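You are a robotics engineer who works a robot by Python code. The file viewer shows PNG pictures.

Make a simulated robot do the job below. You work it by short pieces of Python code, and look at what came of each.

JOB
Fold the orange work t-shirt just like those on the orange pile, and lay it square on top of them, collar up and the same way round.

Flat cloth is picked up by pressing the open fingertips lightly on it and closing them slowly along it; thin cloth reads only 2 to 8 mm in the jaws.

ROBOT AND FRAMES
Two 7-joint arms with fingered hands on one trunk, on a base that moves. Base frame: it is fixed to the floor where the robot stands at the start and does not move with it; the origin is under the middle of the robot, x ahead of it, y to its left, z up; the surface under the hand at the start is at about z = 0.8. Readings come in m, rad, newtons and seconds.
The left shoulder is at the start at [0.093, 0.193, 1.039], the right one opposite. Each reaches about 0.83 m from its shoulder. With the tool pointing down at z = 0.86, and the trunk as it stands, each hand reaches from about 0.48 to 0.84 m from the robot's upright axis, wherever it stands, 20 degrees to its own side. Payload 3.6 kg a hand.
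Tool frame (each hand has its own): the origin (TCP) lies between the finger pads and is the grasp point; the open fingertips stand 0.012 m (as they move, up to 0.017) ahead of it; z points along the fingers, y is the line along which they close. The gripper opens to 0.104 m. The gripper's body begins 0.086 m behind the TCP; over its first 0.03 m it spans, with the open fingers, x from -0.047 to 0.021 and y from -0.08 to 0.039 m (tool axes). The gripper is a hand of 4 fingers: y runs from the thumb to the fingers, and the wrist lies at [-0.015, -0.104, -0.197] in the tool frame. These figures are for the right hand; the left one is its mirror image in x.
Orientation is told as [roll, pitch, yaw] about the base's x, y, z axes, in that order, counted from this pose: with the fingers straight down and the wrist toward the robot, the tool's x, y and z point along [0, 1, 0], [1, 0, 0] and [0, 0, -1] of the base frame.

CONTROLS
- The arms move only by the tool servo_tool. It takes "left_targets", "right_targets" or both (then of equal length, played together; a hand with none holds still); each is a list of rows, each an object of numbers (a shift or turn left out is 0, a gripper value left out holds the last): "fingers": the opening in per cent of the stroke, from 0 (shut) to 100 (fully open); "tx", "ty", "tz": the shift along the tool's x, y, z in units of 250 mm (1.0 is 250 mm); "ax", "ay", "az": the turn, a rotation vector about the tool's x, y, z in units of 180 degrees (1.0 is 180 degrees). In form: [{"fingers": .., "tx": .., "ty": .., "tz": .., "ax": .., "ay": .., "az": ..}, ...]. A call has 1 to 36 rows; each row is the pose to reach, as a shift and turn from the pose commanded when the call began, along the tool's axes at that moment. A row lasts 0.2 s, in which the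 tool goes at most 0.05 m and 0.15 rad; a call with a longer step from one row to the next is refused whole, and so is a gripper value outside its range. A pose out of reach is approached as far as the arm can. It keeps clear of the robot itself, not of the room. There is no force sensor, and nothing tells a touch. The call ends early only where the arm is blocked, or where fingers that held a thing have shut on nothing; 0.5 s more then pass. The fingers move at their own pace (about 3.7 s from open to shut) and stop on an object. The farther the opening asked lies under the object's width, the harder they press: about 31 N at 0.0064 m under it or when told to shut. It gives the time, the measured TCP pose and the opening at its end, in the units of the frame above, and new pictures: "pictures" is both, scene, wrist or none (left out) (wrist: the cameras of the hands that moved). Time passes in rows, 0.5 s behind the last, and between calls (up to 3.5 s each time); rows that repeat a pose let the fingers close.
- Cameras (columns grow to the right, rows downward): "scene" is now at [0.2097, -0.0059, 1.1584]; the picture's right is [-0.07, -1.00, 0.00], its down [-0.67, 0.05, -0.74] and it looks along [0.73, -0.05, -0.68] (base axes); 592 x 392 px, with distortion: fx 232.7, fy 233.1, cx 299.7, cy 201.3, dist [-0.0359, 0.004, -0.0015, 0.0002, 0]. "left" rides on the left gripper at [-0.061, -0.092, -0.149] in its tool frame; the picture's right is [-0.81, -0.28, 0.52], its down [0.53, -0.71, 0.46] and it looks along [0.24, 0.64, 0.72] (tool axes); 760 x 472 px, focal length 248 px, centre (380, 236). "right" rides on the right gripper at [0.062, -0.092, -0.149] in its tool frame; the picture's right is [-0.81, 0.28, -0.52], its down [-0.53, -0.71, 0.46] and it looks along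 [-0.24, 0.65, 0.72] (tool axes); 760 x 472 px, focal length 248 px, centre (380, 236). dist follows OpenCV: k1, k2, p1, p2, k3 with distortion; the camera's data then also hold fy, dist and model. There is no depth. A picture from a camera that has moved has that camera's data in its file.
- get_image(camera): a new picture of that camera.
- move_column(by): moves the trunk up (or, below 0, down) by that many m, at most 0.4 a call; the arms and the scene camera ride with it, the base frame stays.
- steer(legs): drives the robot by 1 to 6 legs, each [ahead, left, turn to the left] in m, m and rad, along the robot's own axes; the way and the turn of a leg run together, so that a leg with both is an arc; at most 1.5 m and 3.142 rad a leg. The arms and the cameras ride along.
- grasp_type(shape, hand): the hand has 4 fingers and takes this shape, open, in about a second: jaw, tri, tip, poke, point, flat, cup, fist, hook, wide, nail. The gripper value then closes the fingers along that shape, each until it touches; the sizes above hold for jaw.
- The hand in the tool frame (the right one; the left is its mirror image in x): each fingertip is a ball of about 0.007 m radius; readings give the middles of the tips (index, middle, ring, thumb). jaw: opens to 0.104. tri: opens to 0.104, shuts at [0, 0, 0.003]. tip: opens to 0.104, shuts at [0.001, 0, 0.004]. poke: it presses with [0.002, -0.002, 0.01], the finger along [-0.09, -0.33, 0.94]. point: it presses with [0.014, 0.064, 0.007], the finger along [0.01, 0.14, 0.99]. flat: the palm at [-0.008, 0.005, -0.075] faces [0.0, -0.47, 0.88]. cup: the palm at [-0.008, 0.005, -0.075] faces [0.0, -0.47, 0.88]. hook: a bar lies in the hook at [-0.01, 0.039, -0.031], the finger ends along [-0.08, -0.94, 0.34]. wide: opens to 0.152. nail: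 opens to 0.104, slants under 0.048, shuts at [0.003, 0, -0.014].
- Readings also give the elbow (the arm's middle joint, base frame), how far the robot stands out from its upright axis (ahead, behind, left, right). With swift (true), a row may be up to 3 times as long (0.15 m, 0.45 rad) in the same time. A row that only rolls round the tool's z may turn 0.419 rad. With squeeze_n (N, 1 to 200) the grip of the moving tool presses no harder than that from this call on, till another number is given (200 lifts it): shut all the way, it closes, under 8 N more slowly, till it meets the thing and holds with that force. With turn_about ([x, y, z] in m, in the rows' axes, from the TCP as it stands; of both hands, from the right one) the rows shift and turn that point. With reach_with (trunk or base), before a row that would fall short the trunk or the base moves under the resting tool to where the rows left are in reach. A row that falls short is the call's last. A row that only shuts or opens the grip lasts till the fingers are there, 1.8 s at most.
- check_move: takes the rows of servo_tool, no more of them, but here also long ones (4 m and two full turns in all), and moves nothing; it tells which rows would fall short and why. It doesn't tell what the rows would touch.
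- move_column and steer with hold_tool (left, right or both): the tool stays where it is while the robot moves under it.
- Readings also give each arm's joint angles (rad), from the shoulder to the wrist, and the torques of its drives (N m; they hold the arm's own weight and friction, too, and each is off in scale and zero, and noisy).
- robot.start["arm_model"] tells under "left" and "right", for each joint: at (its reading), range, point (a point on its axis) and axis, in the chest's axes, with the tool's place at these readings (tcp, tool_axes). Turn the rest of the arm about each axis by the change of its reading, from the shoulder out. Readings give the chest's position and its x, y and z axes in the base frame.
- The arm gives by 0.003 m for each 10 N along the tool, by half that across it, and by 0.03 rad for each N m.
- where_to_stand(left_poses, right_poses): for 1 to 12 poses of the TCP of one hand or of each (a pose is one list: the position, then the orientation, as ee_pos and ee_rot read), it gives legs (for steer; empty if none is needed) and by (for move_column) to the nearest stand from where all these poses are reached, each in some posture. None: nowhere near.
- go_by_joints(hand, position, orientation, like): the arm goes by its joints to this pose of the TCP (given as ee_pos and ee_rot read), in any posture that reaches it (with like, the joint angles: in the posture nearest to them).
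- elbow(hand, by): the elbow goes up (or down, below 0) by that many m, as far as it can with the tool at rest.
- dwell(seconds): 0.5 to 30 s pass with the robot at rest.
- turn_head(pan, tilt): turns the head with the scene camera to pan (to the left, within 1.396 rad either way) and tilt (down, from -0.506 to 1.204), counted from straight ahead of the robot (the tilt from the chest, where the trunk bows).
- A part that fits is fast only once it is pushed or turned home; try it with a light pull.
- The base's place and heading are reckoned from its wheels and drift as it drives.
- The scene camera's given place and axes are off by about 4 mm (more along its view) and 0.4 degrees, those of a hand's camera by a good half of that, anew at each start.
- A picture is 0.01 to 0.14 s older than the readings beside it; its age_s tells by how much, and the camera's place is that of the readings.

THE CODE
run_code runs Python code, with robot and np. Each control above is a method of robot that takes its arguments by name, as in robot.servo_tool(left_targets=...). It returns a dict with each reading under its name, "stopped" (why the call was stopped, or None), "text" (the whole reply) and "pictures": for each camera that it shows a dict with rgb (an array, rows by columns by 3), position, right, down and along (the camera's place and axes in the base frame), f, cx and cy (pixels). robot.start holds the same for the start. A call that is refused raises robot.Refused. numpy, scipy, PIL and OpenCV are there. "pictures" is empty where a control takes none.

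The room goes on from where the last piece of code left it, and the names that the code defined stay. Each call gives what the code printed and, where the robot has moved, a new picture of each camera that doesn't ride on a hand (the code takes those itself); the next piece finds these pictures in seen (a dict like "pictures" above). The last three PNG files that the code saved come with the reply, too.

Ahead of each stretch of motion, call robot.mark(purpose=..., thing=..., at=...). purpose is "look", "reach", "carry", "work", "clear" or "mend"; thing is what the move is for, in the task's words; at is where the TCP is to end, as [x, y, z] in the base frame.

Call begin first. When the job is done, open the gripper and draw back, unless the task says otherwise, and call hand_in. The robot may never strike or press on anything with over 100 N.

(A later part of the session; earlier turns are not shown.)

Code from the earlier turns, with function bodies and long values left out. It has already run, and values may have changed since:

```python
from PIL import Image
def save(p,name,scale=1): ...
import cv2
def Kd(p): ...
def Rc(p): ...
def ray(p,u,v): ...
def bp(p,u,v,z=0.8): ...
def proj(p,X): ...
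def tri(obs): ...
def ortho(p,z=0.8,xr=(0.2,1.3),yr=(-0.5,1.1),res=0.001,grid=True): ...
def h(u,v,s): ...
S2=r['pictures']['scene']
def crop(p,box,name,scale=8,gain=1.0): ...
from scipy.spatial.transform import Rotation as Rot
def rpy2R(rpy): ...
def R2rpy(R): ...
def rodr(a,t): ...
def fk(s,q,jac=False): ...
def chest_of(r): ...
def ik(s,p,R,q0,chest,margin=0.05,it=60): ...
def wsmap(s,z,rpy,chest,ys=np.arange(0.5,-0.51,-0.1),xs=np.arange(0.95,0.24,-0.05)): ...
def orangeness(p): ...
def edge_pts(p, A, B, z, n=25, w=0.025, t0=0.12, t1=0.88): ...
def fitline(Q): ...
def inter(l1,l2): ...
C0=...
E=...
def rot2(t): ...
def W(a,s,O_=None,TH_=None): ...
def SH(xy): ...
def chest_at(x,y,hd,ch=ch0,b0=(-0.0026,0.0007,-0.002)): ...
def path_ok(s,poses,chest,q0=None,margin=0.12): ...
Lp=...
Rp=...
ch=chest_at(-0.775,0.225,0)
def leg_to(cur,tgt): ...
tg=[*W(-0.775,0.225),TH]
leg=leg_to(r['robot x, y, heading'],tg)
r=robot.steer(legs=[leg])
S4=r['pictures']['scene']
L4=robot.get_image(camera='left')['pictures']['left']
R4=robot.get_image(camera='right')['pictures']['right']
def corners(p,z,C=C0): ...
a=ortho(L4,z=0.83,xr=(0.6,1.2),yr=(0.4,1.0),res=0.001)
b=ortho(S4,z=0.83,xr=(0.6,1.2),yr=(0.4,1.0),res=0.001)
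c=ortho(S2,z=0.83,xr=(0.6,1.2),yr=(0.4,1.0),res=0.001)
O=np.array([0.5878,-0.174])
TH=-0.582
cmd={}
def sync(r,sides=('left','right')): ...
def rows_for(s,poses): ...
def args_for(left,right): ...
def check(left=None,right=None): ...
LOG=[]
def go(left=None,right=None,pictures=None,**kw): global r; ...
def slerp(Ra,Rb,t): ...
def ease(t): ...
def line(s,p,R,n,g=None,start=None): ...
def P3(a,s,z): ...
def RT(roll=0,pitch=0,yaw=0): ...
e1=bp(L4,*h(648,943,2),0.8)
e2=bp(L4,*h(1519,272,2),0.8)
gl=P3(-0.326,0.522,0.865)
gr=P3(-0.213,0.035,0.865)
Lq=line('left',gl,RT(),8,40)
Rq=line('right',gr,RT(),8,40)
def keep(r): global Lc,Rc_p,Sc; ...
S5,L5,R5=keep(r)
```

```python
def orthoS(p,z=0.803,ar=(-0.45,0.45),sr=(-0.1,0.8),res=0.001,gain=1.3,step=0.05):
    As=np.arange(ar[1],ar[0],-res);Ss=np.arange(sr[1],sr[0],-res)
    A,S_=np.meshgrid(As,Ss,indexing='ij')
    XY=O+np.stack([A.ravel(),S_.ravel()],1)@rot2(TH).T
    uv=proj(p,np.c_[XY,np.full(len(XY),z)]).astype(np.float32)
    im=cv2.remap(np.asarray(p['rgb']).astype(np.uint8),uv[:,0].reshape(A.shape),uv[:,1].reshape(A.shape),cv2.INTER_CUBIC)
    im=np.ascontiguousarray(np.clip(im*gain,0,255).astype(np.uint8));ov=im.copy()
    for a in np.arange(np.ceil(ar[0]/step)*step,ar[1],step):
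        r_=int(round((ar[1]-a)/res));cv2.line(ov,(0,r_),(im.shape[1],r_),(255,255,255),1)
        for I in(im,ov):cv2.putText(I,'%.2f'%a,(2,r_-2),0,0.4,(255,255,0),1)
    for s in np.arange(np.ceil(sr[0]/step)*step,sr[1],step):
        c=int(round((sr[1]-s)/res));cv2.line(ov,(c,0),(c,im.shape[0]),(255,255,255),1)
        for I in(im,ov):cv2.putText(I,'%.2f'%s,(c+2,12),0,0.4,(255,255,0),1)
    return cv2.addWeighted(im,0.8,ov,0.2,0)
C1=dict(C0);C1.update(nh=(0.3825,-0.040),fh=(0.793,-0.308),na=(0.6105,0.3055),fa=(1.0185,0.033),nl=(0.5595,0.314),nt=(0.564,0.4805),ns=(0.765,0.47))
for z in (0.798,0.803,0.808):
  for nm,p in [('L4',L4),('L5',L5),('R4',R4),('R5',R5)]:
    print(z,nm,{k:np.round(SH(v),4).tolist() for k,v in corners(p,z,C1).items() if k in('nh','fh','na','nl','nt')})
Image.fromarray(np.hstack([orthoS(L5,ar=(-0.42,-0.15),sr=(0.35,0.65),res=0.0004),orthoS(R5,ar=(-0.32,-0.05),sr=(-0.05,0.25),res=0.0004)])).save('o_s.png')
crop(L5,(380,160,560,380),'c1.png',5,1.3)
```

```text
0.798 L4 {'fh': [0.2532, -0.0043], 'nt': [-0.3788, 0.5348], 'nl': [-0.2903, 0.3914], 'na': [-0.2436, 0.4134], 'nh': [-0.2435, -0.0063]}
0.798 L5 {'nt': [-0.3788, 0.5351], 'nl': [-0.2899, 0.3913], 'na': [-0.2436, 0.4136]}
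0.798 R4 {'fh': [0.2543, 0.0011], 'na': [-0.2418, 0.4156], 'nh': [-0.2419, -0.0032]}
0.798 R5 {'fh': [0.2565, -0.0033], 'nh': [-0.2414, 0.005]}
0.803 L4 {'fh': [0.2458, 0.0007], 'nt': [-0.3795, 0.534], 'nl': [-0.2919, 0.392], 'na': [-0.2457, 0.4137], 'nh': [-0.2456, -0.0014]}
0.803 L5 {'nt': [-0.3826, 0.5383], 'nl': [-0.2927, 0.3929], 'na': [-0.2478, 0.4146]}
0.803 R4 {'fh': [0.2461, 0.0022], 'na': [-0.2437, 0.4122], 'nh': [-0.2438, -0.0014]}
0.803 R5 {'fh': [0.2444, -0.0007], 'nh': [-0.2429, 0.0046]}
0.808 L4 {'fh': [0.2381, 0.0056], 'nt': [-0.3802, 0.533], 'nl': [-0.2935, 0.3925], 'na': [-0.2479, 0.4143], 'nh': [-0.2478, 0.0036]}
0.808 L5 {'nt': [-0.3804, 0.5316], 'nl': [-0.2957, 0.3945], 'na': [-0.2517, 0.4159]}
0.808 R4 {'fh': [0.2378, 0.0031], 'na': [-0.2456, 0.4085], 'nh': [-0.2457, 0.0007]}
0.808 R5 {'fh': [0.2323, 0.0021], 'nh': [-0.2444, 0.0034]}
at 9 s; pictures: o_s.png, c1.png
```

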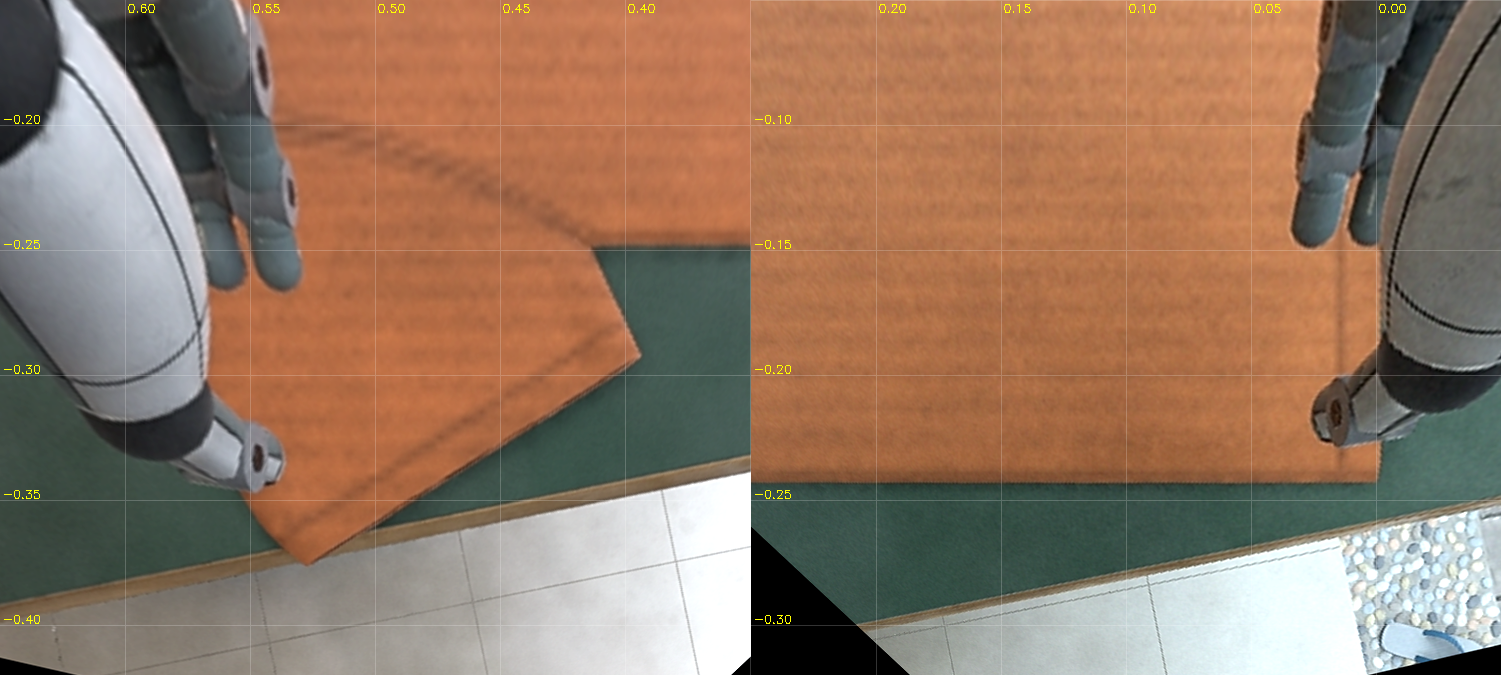

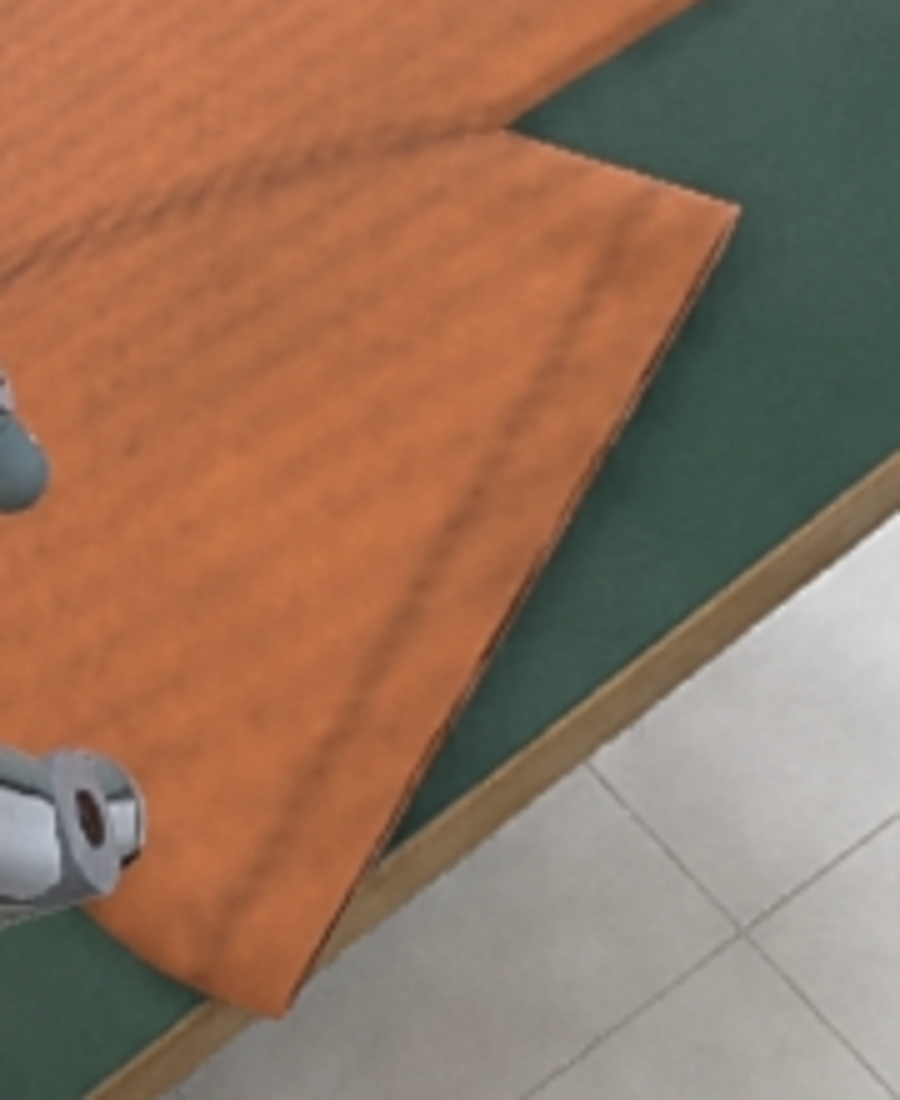

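```python
Rg=RT(0,-0.025,0)
Lq=line('left',P3(-0.326,0.522,0.820),Rg,3);Rq=line('right',P3(-0.210,0.033,0.820),Rg,3)
Lq+=[(P3(-0.326,0.522,z),Rg,None) for z in(0.814,0.811,0.810)];Rq+=[(P3(-0.210,0.033,z),Rg,None) for z in(0.814,0.811,0.810)]
go(Lq,Rq,'both')
print(r['left_fingertips'],r['right_fingertips'])
S6,L6,R6=keep(r)
crop(L6,(300,180,520,400),'left.png',5,1.3);crop(R6,(240,180,460,400),'right.png',5,1.3)
```

```text
left pos [0.6022, 0.4411, 0.8124] err [-0.0002 -0.0002  0.0024] rot [-0.002, -0.024, -0.583] w 0.0425 tq [5.08, 0.06, 4.84, 0.01, -0.03, 0.04, 0.05]
right pos [0.4305, -0.0308, 0.813] err [-0.      0.0002  0.003 ] rot [-0.003, -0.023, -0.579] w 0.0425 tq [11.61, 0.96, 4.71, 0.48, -0.07, -0.07, -0.1]
[[-0.0067, 0.028, 0.0039], [0.0106, 0.0286, 0.0047], [0.0273, 0.0292, 0.0001], [0.0, -0.0283, 0.0027]] [[0.0057, 0.0271, 0.0045], [-0.0111, 0.0275, 0.0027], [-0.0269, 0.0288, -0.0004], [-0.0003, -0.0289, 0.0032]]
at 11 s; pictures: scene, scene.png, left.png, right.png
```

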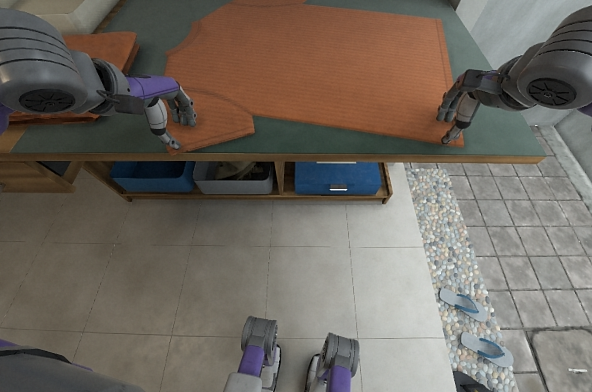

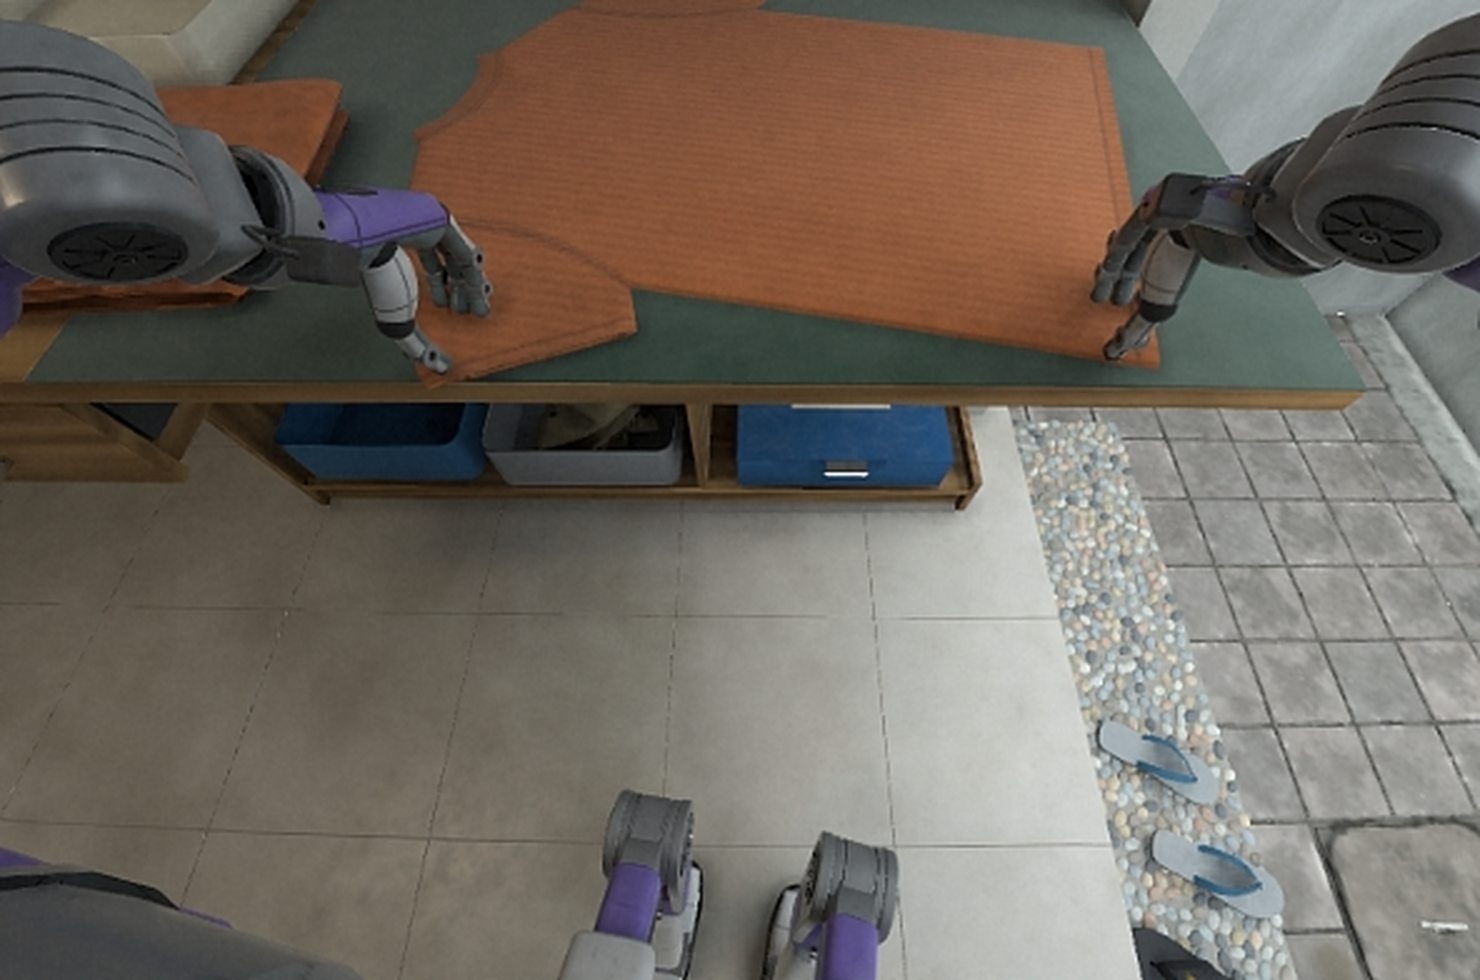

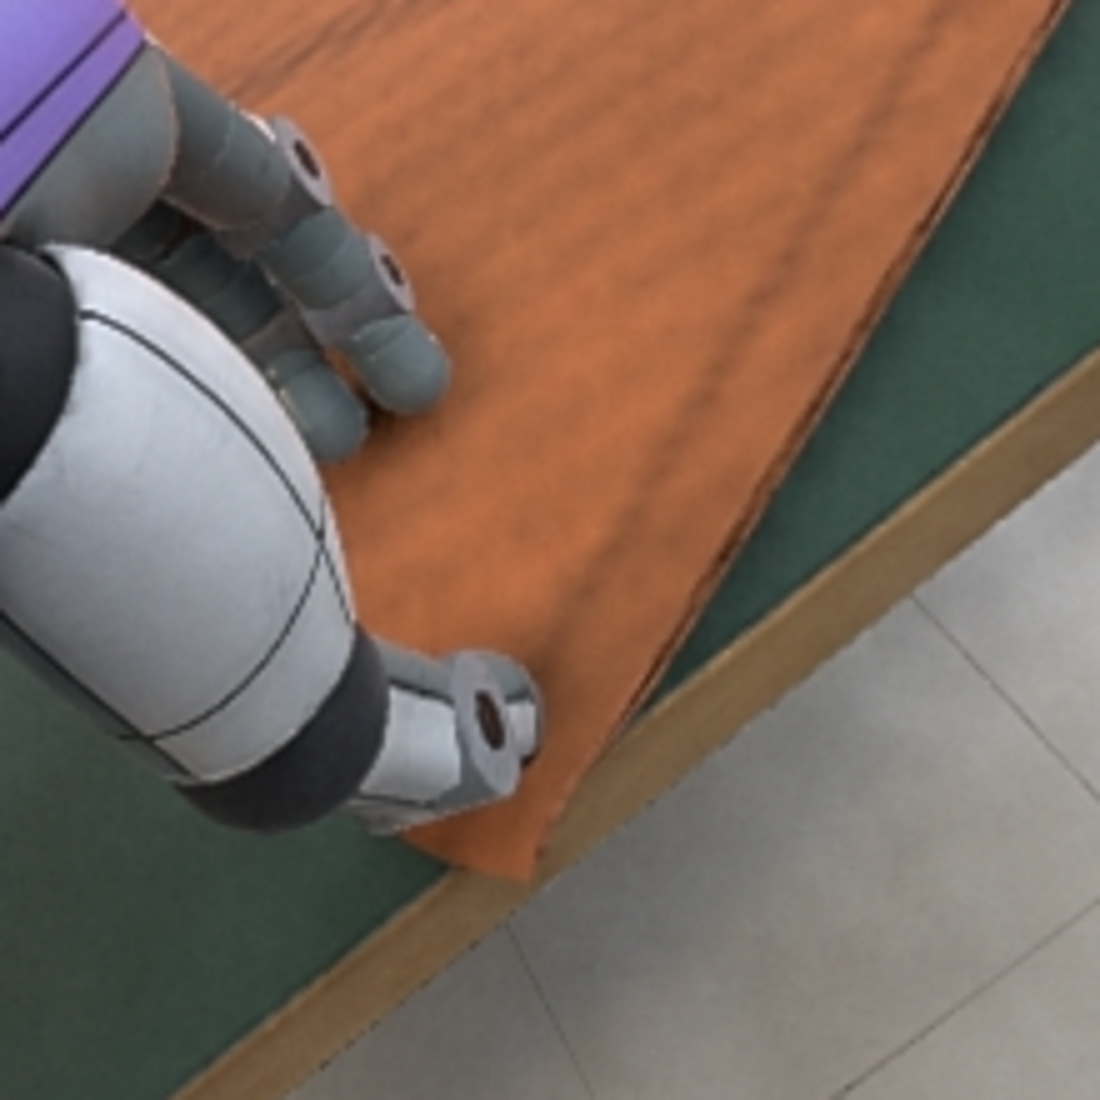

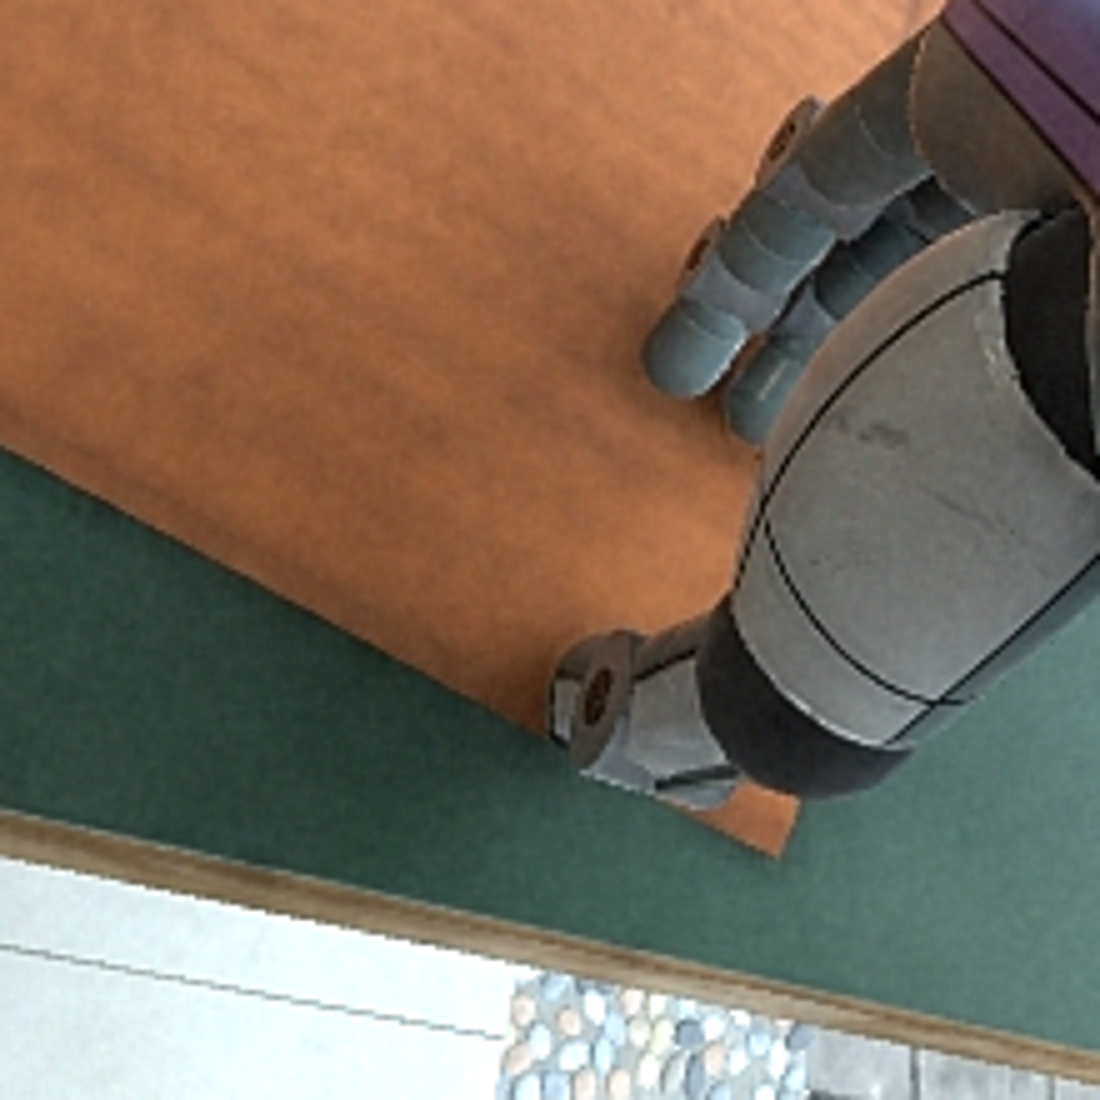

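```python
def closing(s,g0,direction,n=9,frac=0.5,dz=0.0005):
    p0,R=cmd[s];d=np.array(direction,float);out=[]
    for i in range(1,n+1):
        g=g0*(1-i/n);sh=min((g0-g)*0.00104,g0*0.00104-0.004)*frac
        out.append((p0+d*sh+np.array([0,0,dz*i/n]),R,g))
    out.append(out[-1]);return out
A3=np.r_[rot2(TH)@[1,0],0]
robot.mark(purpose='work',thing='orange work t-shirt, pinch near sleeve and hem corner',at=list(P3(-0.307,0.522,0.812)))
go(closing('left',40,A3),closing('right',40,A3),'both')
print(r['left_fingertips'],r['right_fingertips'])
S7,L7,R7=keep(r)
crop(L7,(300,180,520,400),'left.png',5,1.3);crop(R7,(240,180,460,400),'right.png',5,1.3)
```

```text
left pos [0.6179, 0.431, 0.8124] err [-0.0002  0.0001  0.0019] rot [-0.003, -0.03, -0.583] w 0.0007 tq [5.94, 1.01, 5.64, -0.14, -0.12, 0.01, 0.07]
right pos [0.4459, -0.0408, 0.8135] err [-0.0003  0.0005  0.003 ] rot [-0.003, -0.028, -0.578] w 0.0041 tq [11.56, 0.77, 4.72, 0.04, -0.26, -0.07, -0.06]
[[-0.0077, 0.0092, 0.004], [0.01, 0.0048, 0.0022], [0.0274, 0.0011, 0.0004], [-0.0003, 0.0018, -0.0006]] [[0.0057, 0.013, 0.0049], [-0.011, 0.0059, 0.0019], [-0.0273, 0.0041, -0.0002], [0.0029, 0.0001, -0.0015]]
at 14 s; pictures: scene, scene.png, left.png, right.png
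```

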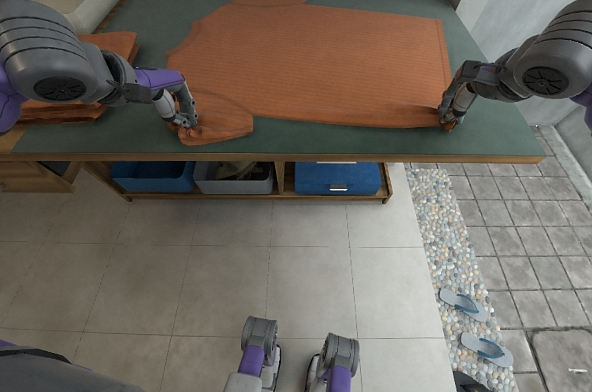

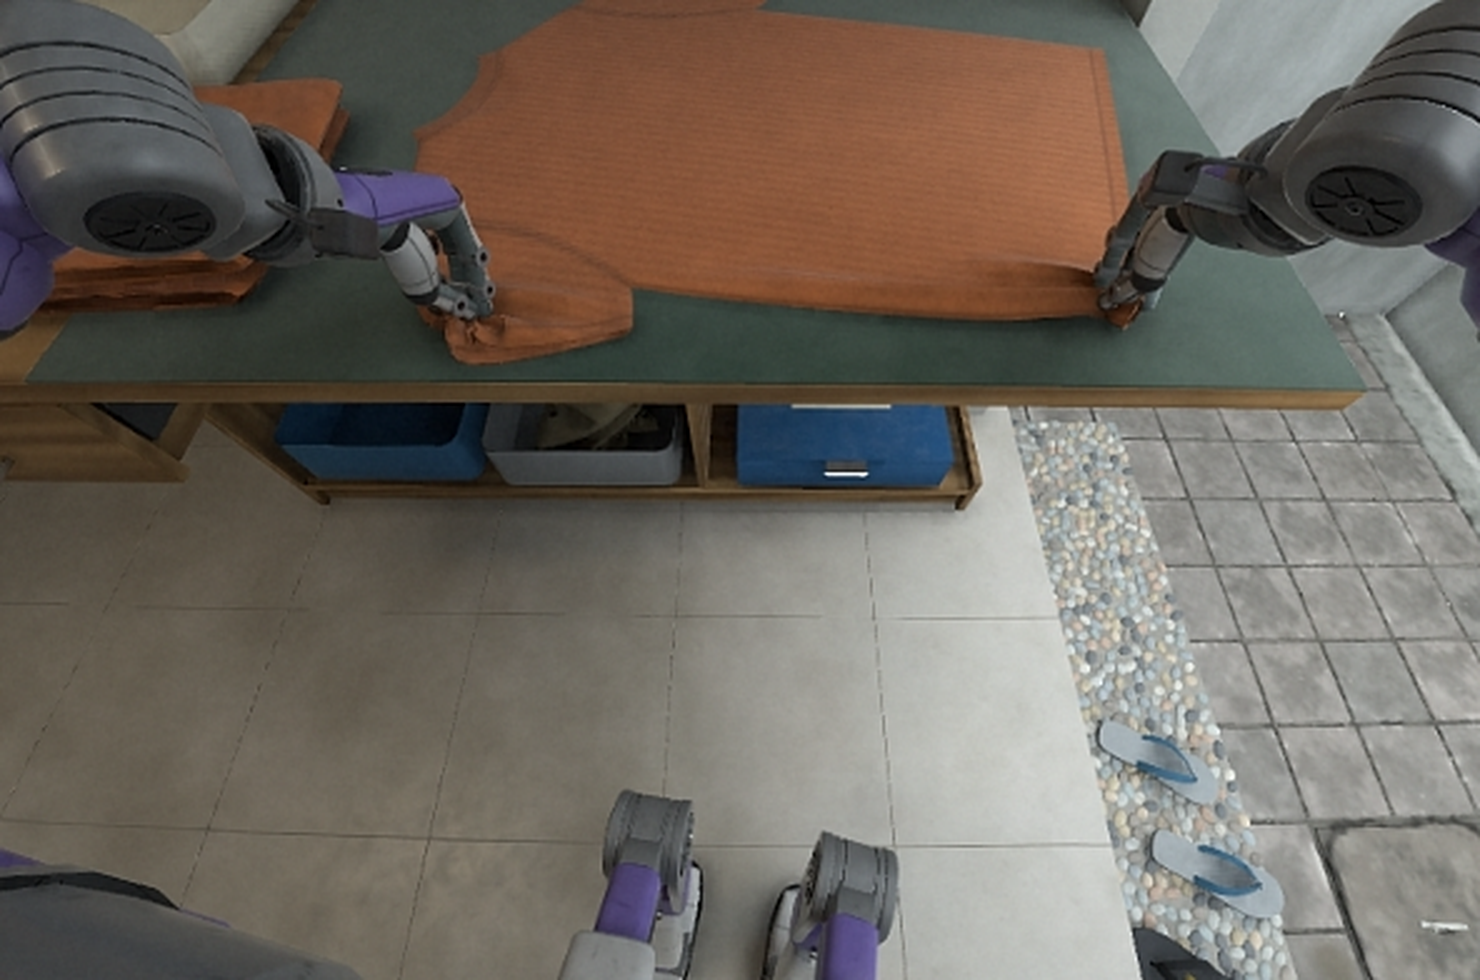

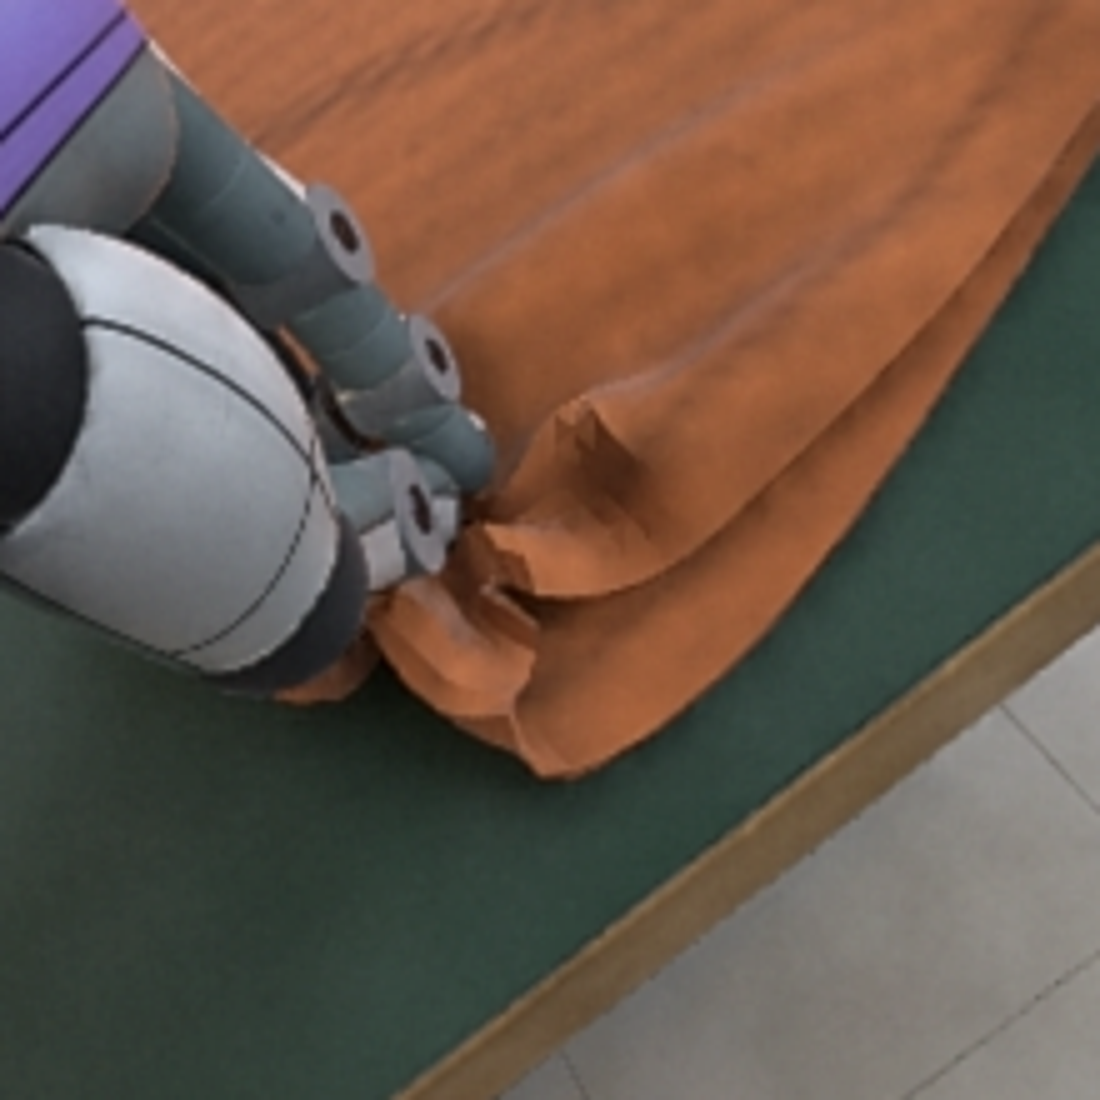

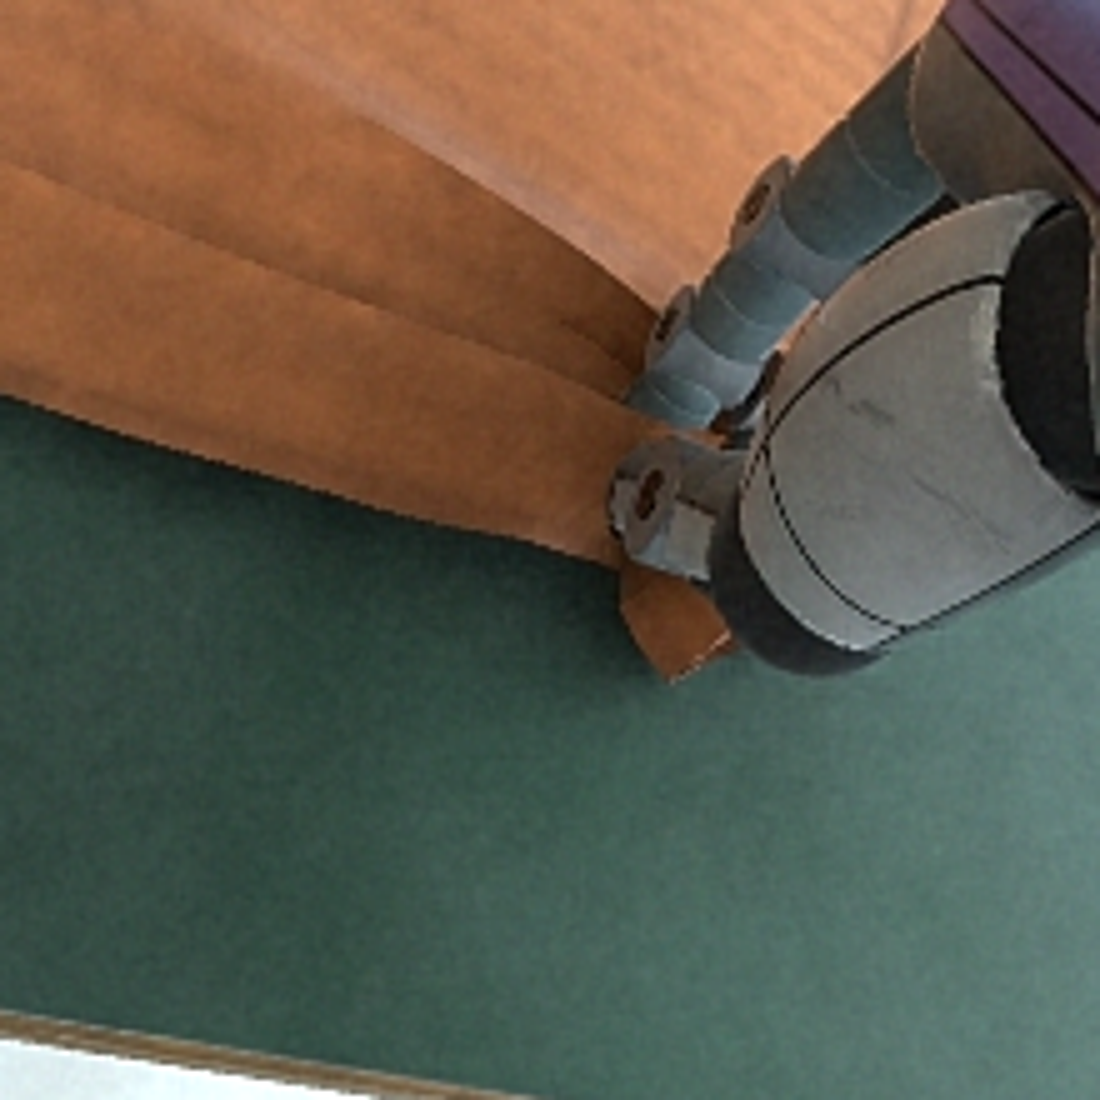

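```python
robot.mark(purpose='work',thing='orange work t-shirt, fold near side in',at=list(P3(-0.30,0.522,0.85)))
Lq=line('left',P3(-0.302,0.522,0.85),Rg,4);Rq=line('right',P3(-0.189,0.033,0.838),Rg,4)
go(Lq,Rq,'both')
print(r['left_fingertips'],r['right_fingertips'])
S8,L8,R8=keep(r)
crop(L8,(300,180,520,400),'left.png',5,1.3);crop(R8,(240,180,460,400),'right.png',5,1.3)
```

```text
left pos [0.6223, 0.4283, 0.8503] err [-0.0002  0.0002  0.0003] rot [-0.002, -0.024, -0.583] w 0.0 tq [7.6, 0.4, 7.24, -0.54, -0.47, 0.43, 0.1]
right pos [0.4483, -0.0419, 0.8378] err [ 0.0002  0.0006 -0.0002] rot [-0.005, -0.023, -0.578] w 0.0037 tq [14.54, 0.44, 6.6, 0.31, -0.39, -0.26, 0.02]
[[-0.0067, 0.0032, 0.0038], [0.0124, 0.005, 0.0031], [0.0274, 0.0011, 0.0004], [0.0008, 0.0056, -0.0031]] [[0.0057, 0.013, 0.0049], [-0.011, 0.0059, 0.0019], [-0.0274, 0.0031, 0.0011], [0.0029, 0.0001, -0.0015]]
at 15 s; pictures: scene, scene.png, left.png, right.png
```

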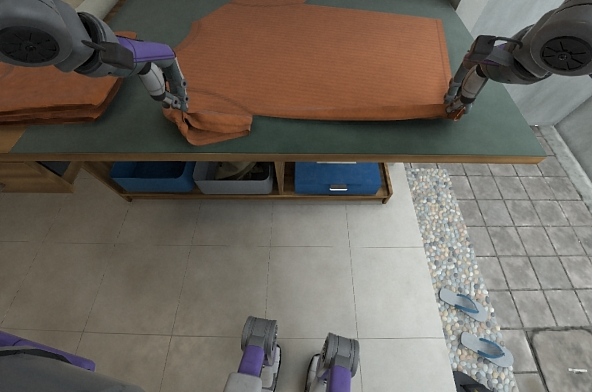

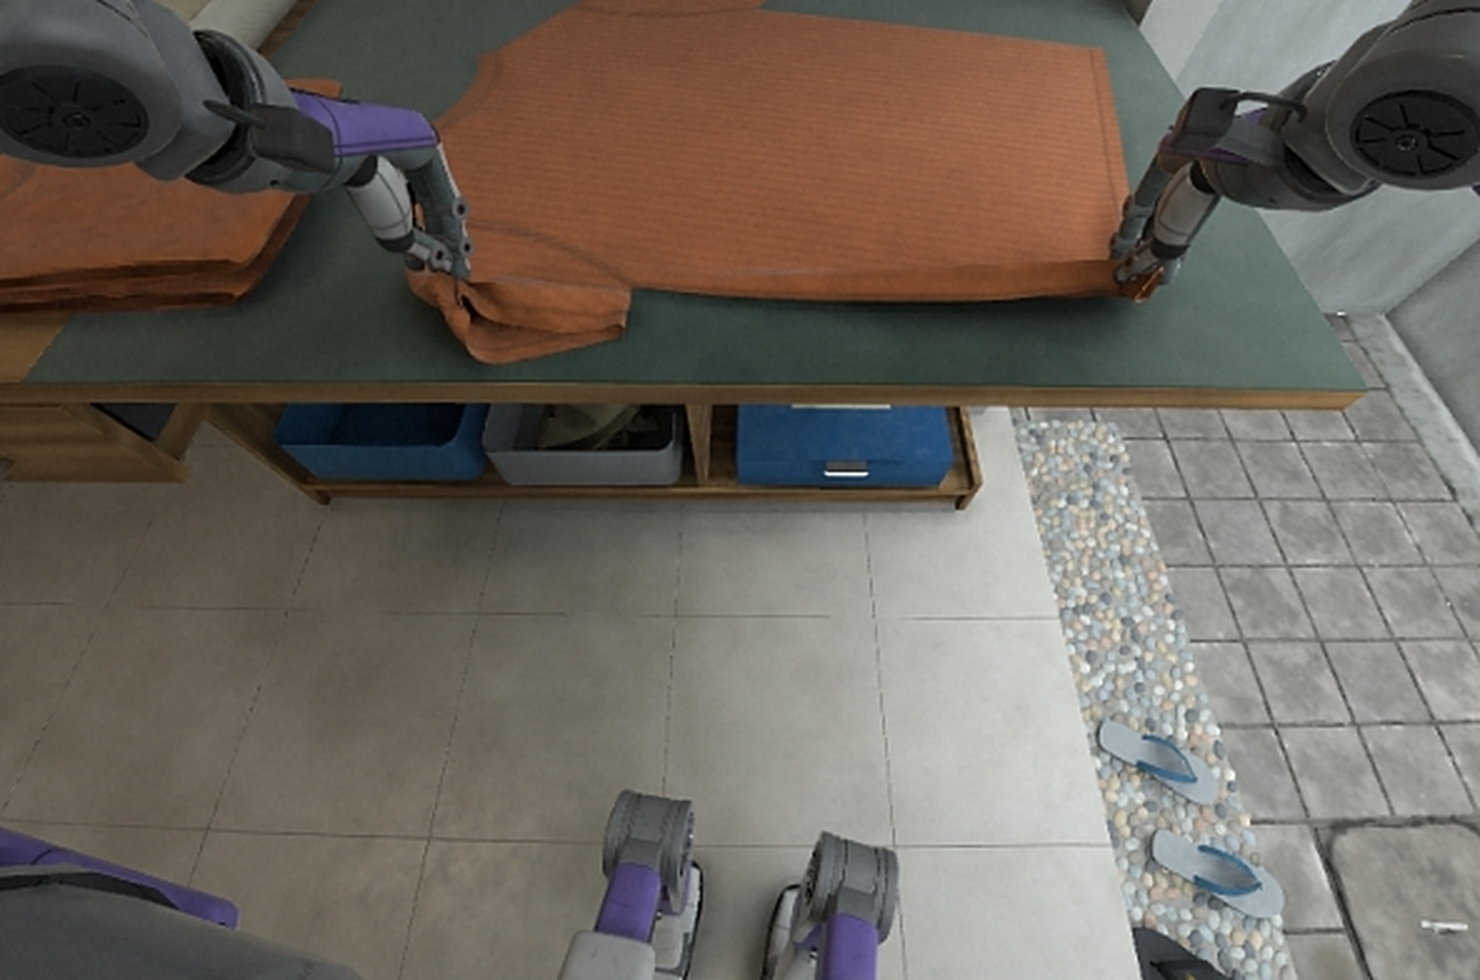

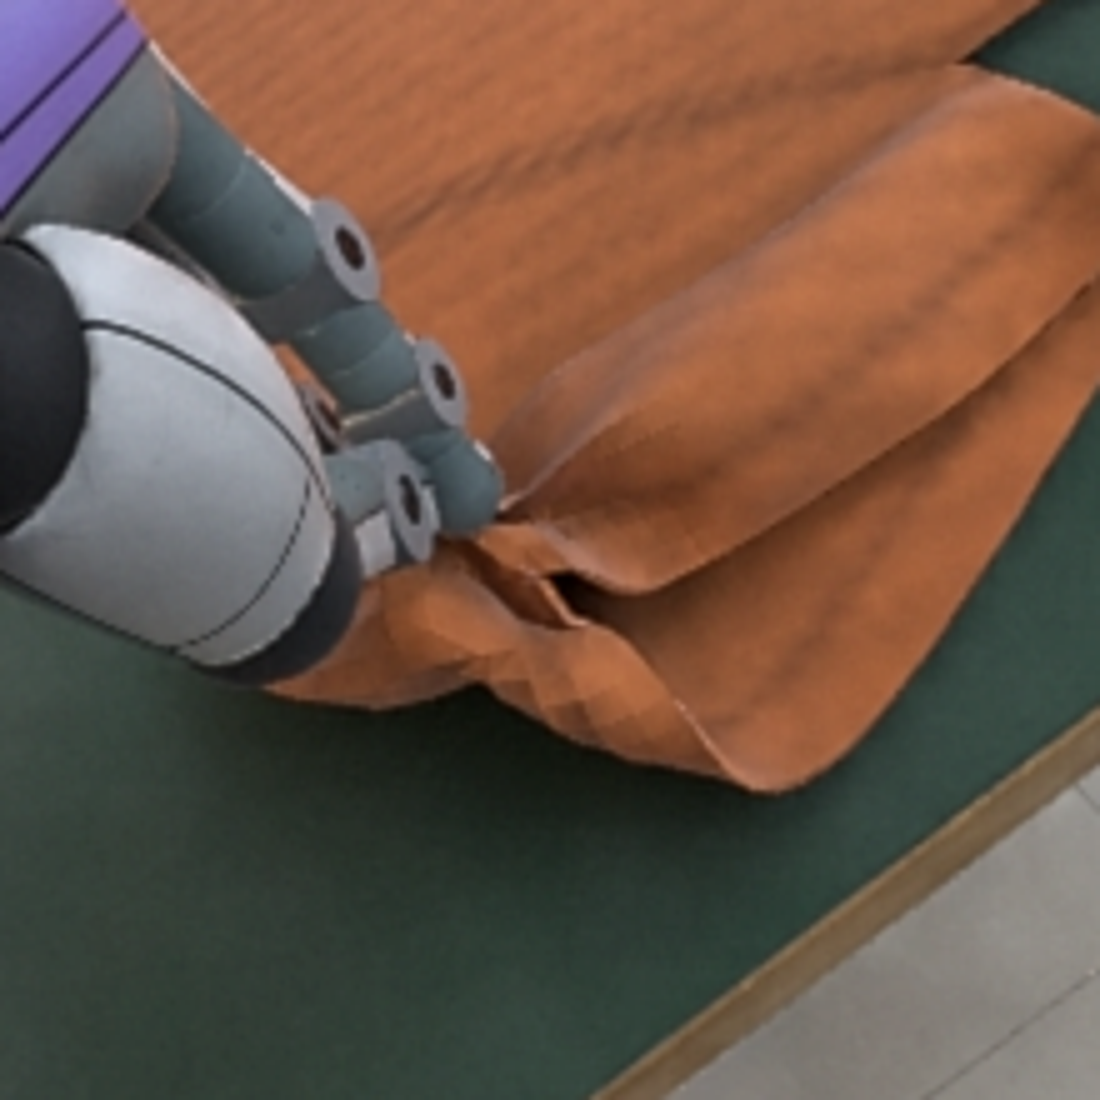

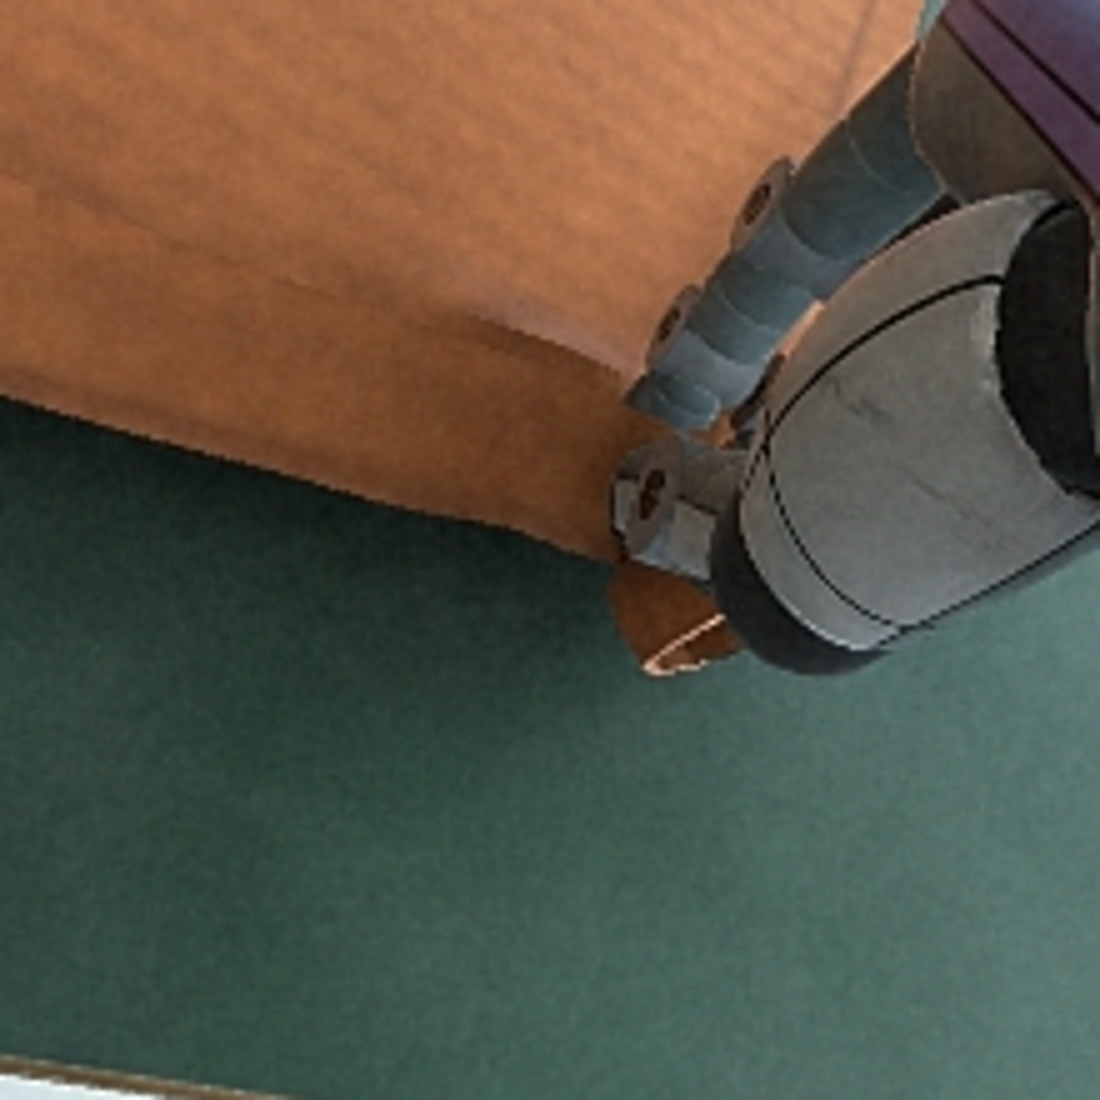

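```python
def arc(side,a_f,s0,s1,rad0,rad1,ph0,ph1,pit0,pit1,n,sgn=1,z0=0.812,g=None,yaw0=0,yaw1=0):
    out=[]
    for i in range(1,n+1):
        t=ease(i/n);ph=ph0+(ph1-ph0)*t;rad=rad0+(rad1-rad0)*t
        out.append((P3(a_f-sgn*rad*np.cos(ph),s0+(s1-s0)*t,z0+rad*np.sin(ph)),RT(0,pit0+(pit1-pit0)*t,yaw0+(yaw1-yaw0)*t),g))
    return out
Lq=arc('left',-0.135,0.522,0.522,0.171,0.152,np.arctan2(0.038,0.167),np.radians(95),-0.025,0.15,10)
Rq=arc('right',-0.135,0.033,0.033,0.060,0.050,np.arctan2(0.026,0.054),np.radians(95),-0.025,0.15,10)
check(Lq,Rq)
robot.mark(purpose='work',thing='orange work t-shirt, fold near side in',at=list(Lq[-1][0]))
go(Lq,Rq,'both')
print(r['left_fingertips'],r['right_fingertips'])
S9,L9,R9=keep(r)
```

```text
every row is in reach
left fingertips at the last pose, as now bent (base frame): [[0.771, 0.322, 0.96], [0.784, 0.336, 0.96], [0.79, 0.351, 0.962], [0.778, 0.327, 0.965]]
right fingertips at the last pose, as now bent (base frame): [[0.51, -0.076, 0.855], [0.496, -0.087, 0.859], [0.485, -0.099, 0.861], [0.499, -0.072, 0.863]]
left pos [0.7735, 0.3289, 0.963] err [ 0.0005 -0.0001 -0.0004] rot [-0.004, 0.148, -0.586] w 0.0 tq [15.75, -1.73, 6.94, -0.04, -0.2, 0.53, 0.12]
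right pos [0.4971, -0.074, 0.8618] err [ 0.0003  0.0006 -0.    ] rot [0.0, 0.143, -0.581] w 0.0037 tq [17.19, 0.84, 6.18, 0.81, -0.27, -0.34, 0.05]
[[-0.0072, 0.0029, 0.002], [0.0118, 0.0057, 0.0034], [0.0272, 0.0015, 0.0011], [0.0008, 0.0056, -0.0031]] [[0.0057, 0.013, 0.0049], [-0.011, 0.0059, 0.0019], [-0.0274, 0.0031, 0.0011], [0.0029, 0.0001, -0.0015]]
at 18 s; pictures: scene, scene.png, left.png, right.png
```

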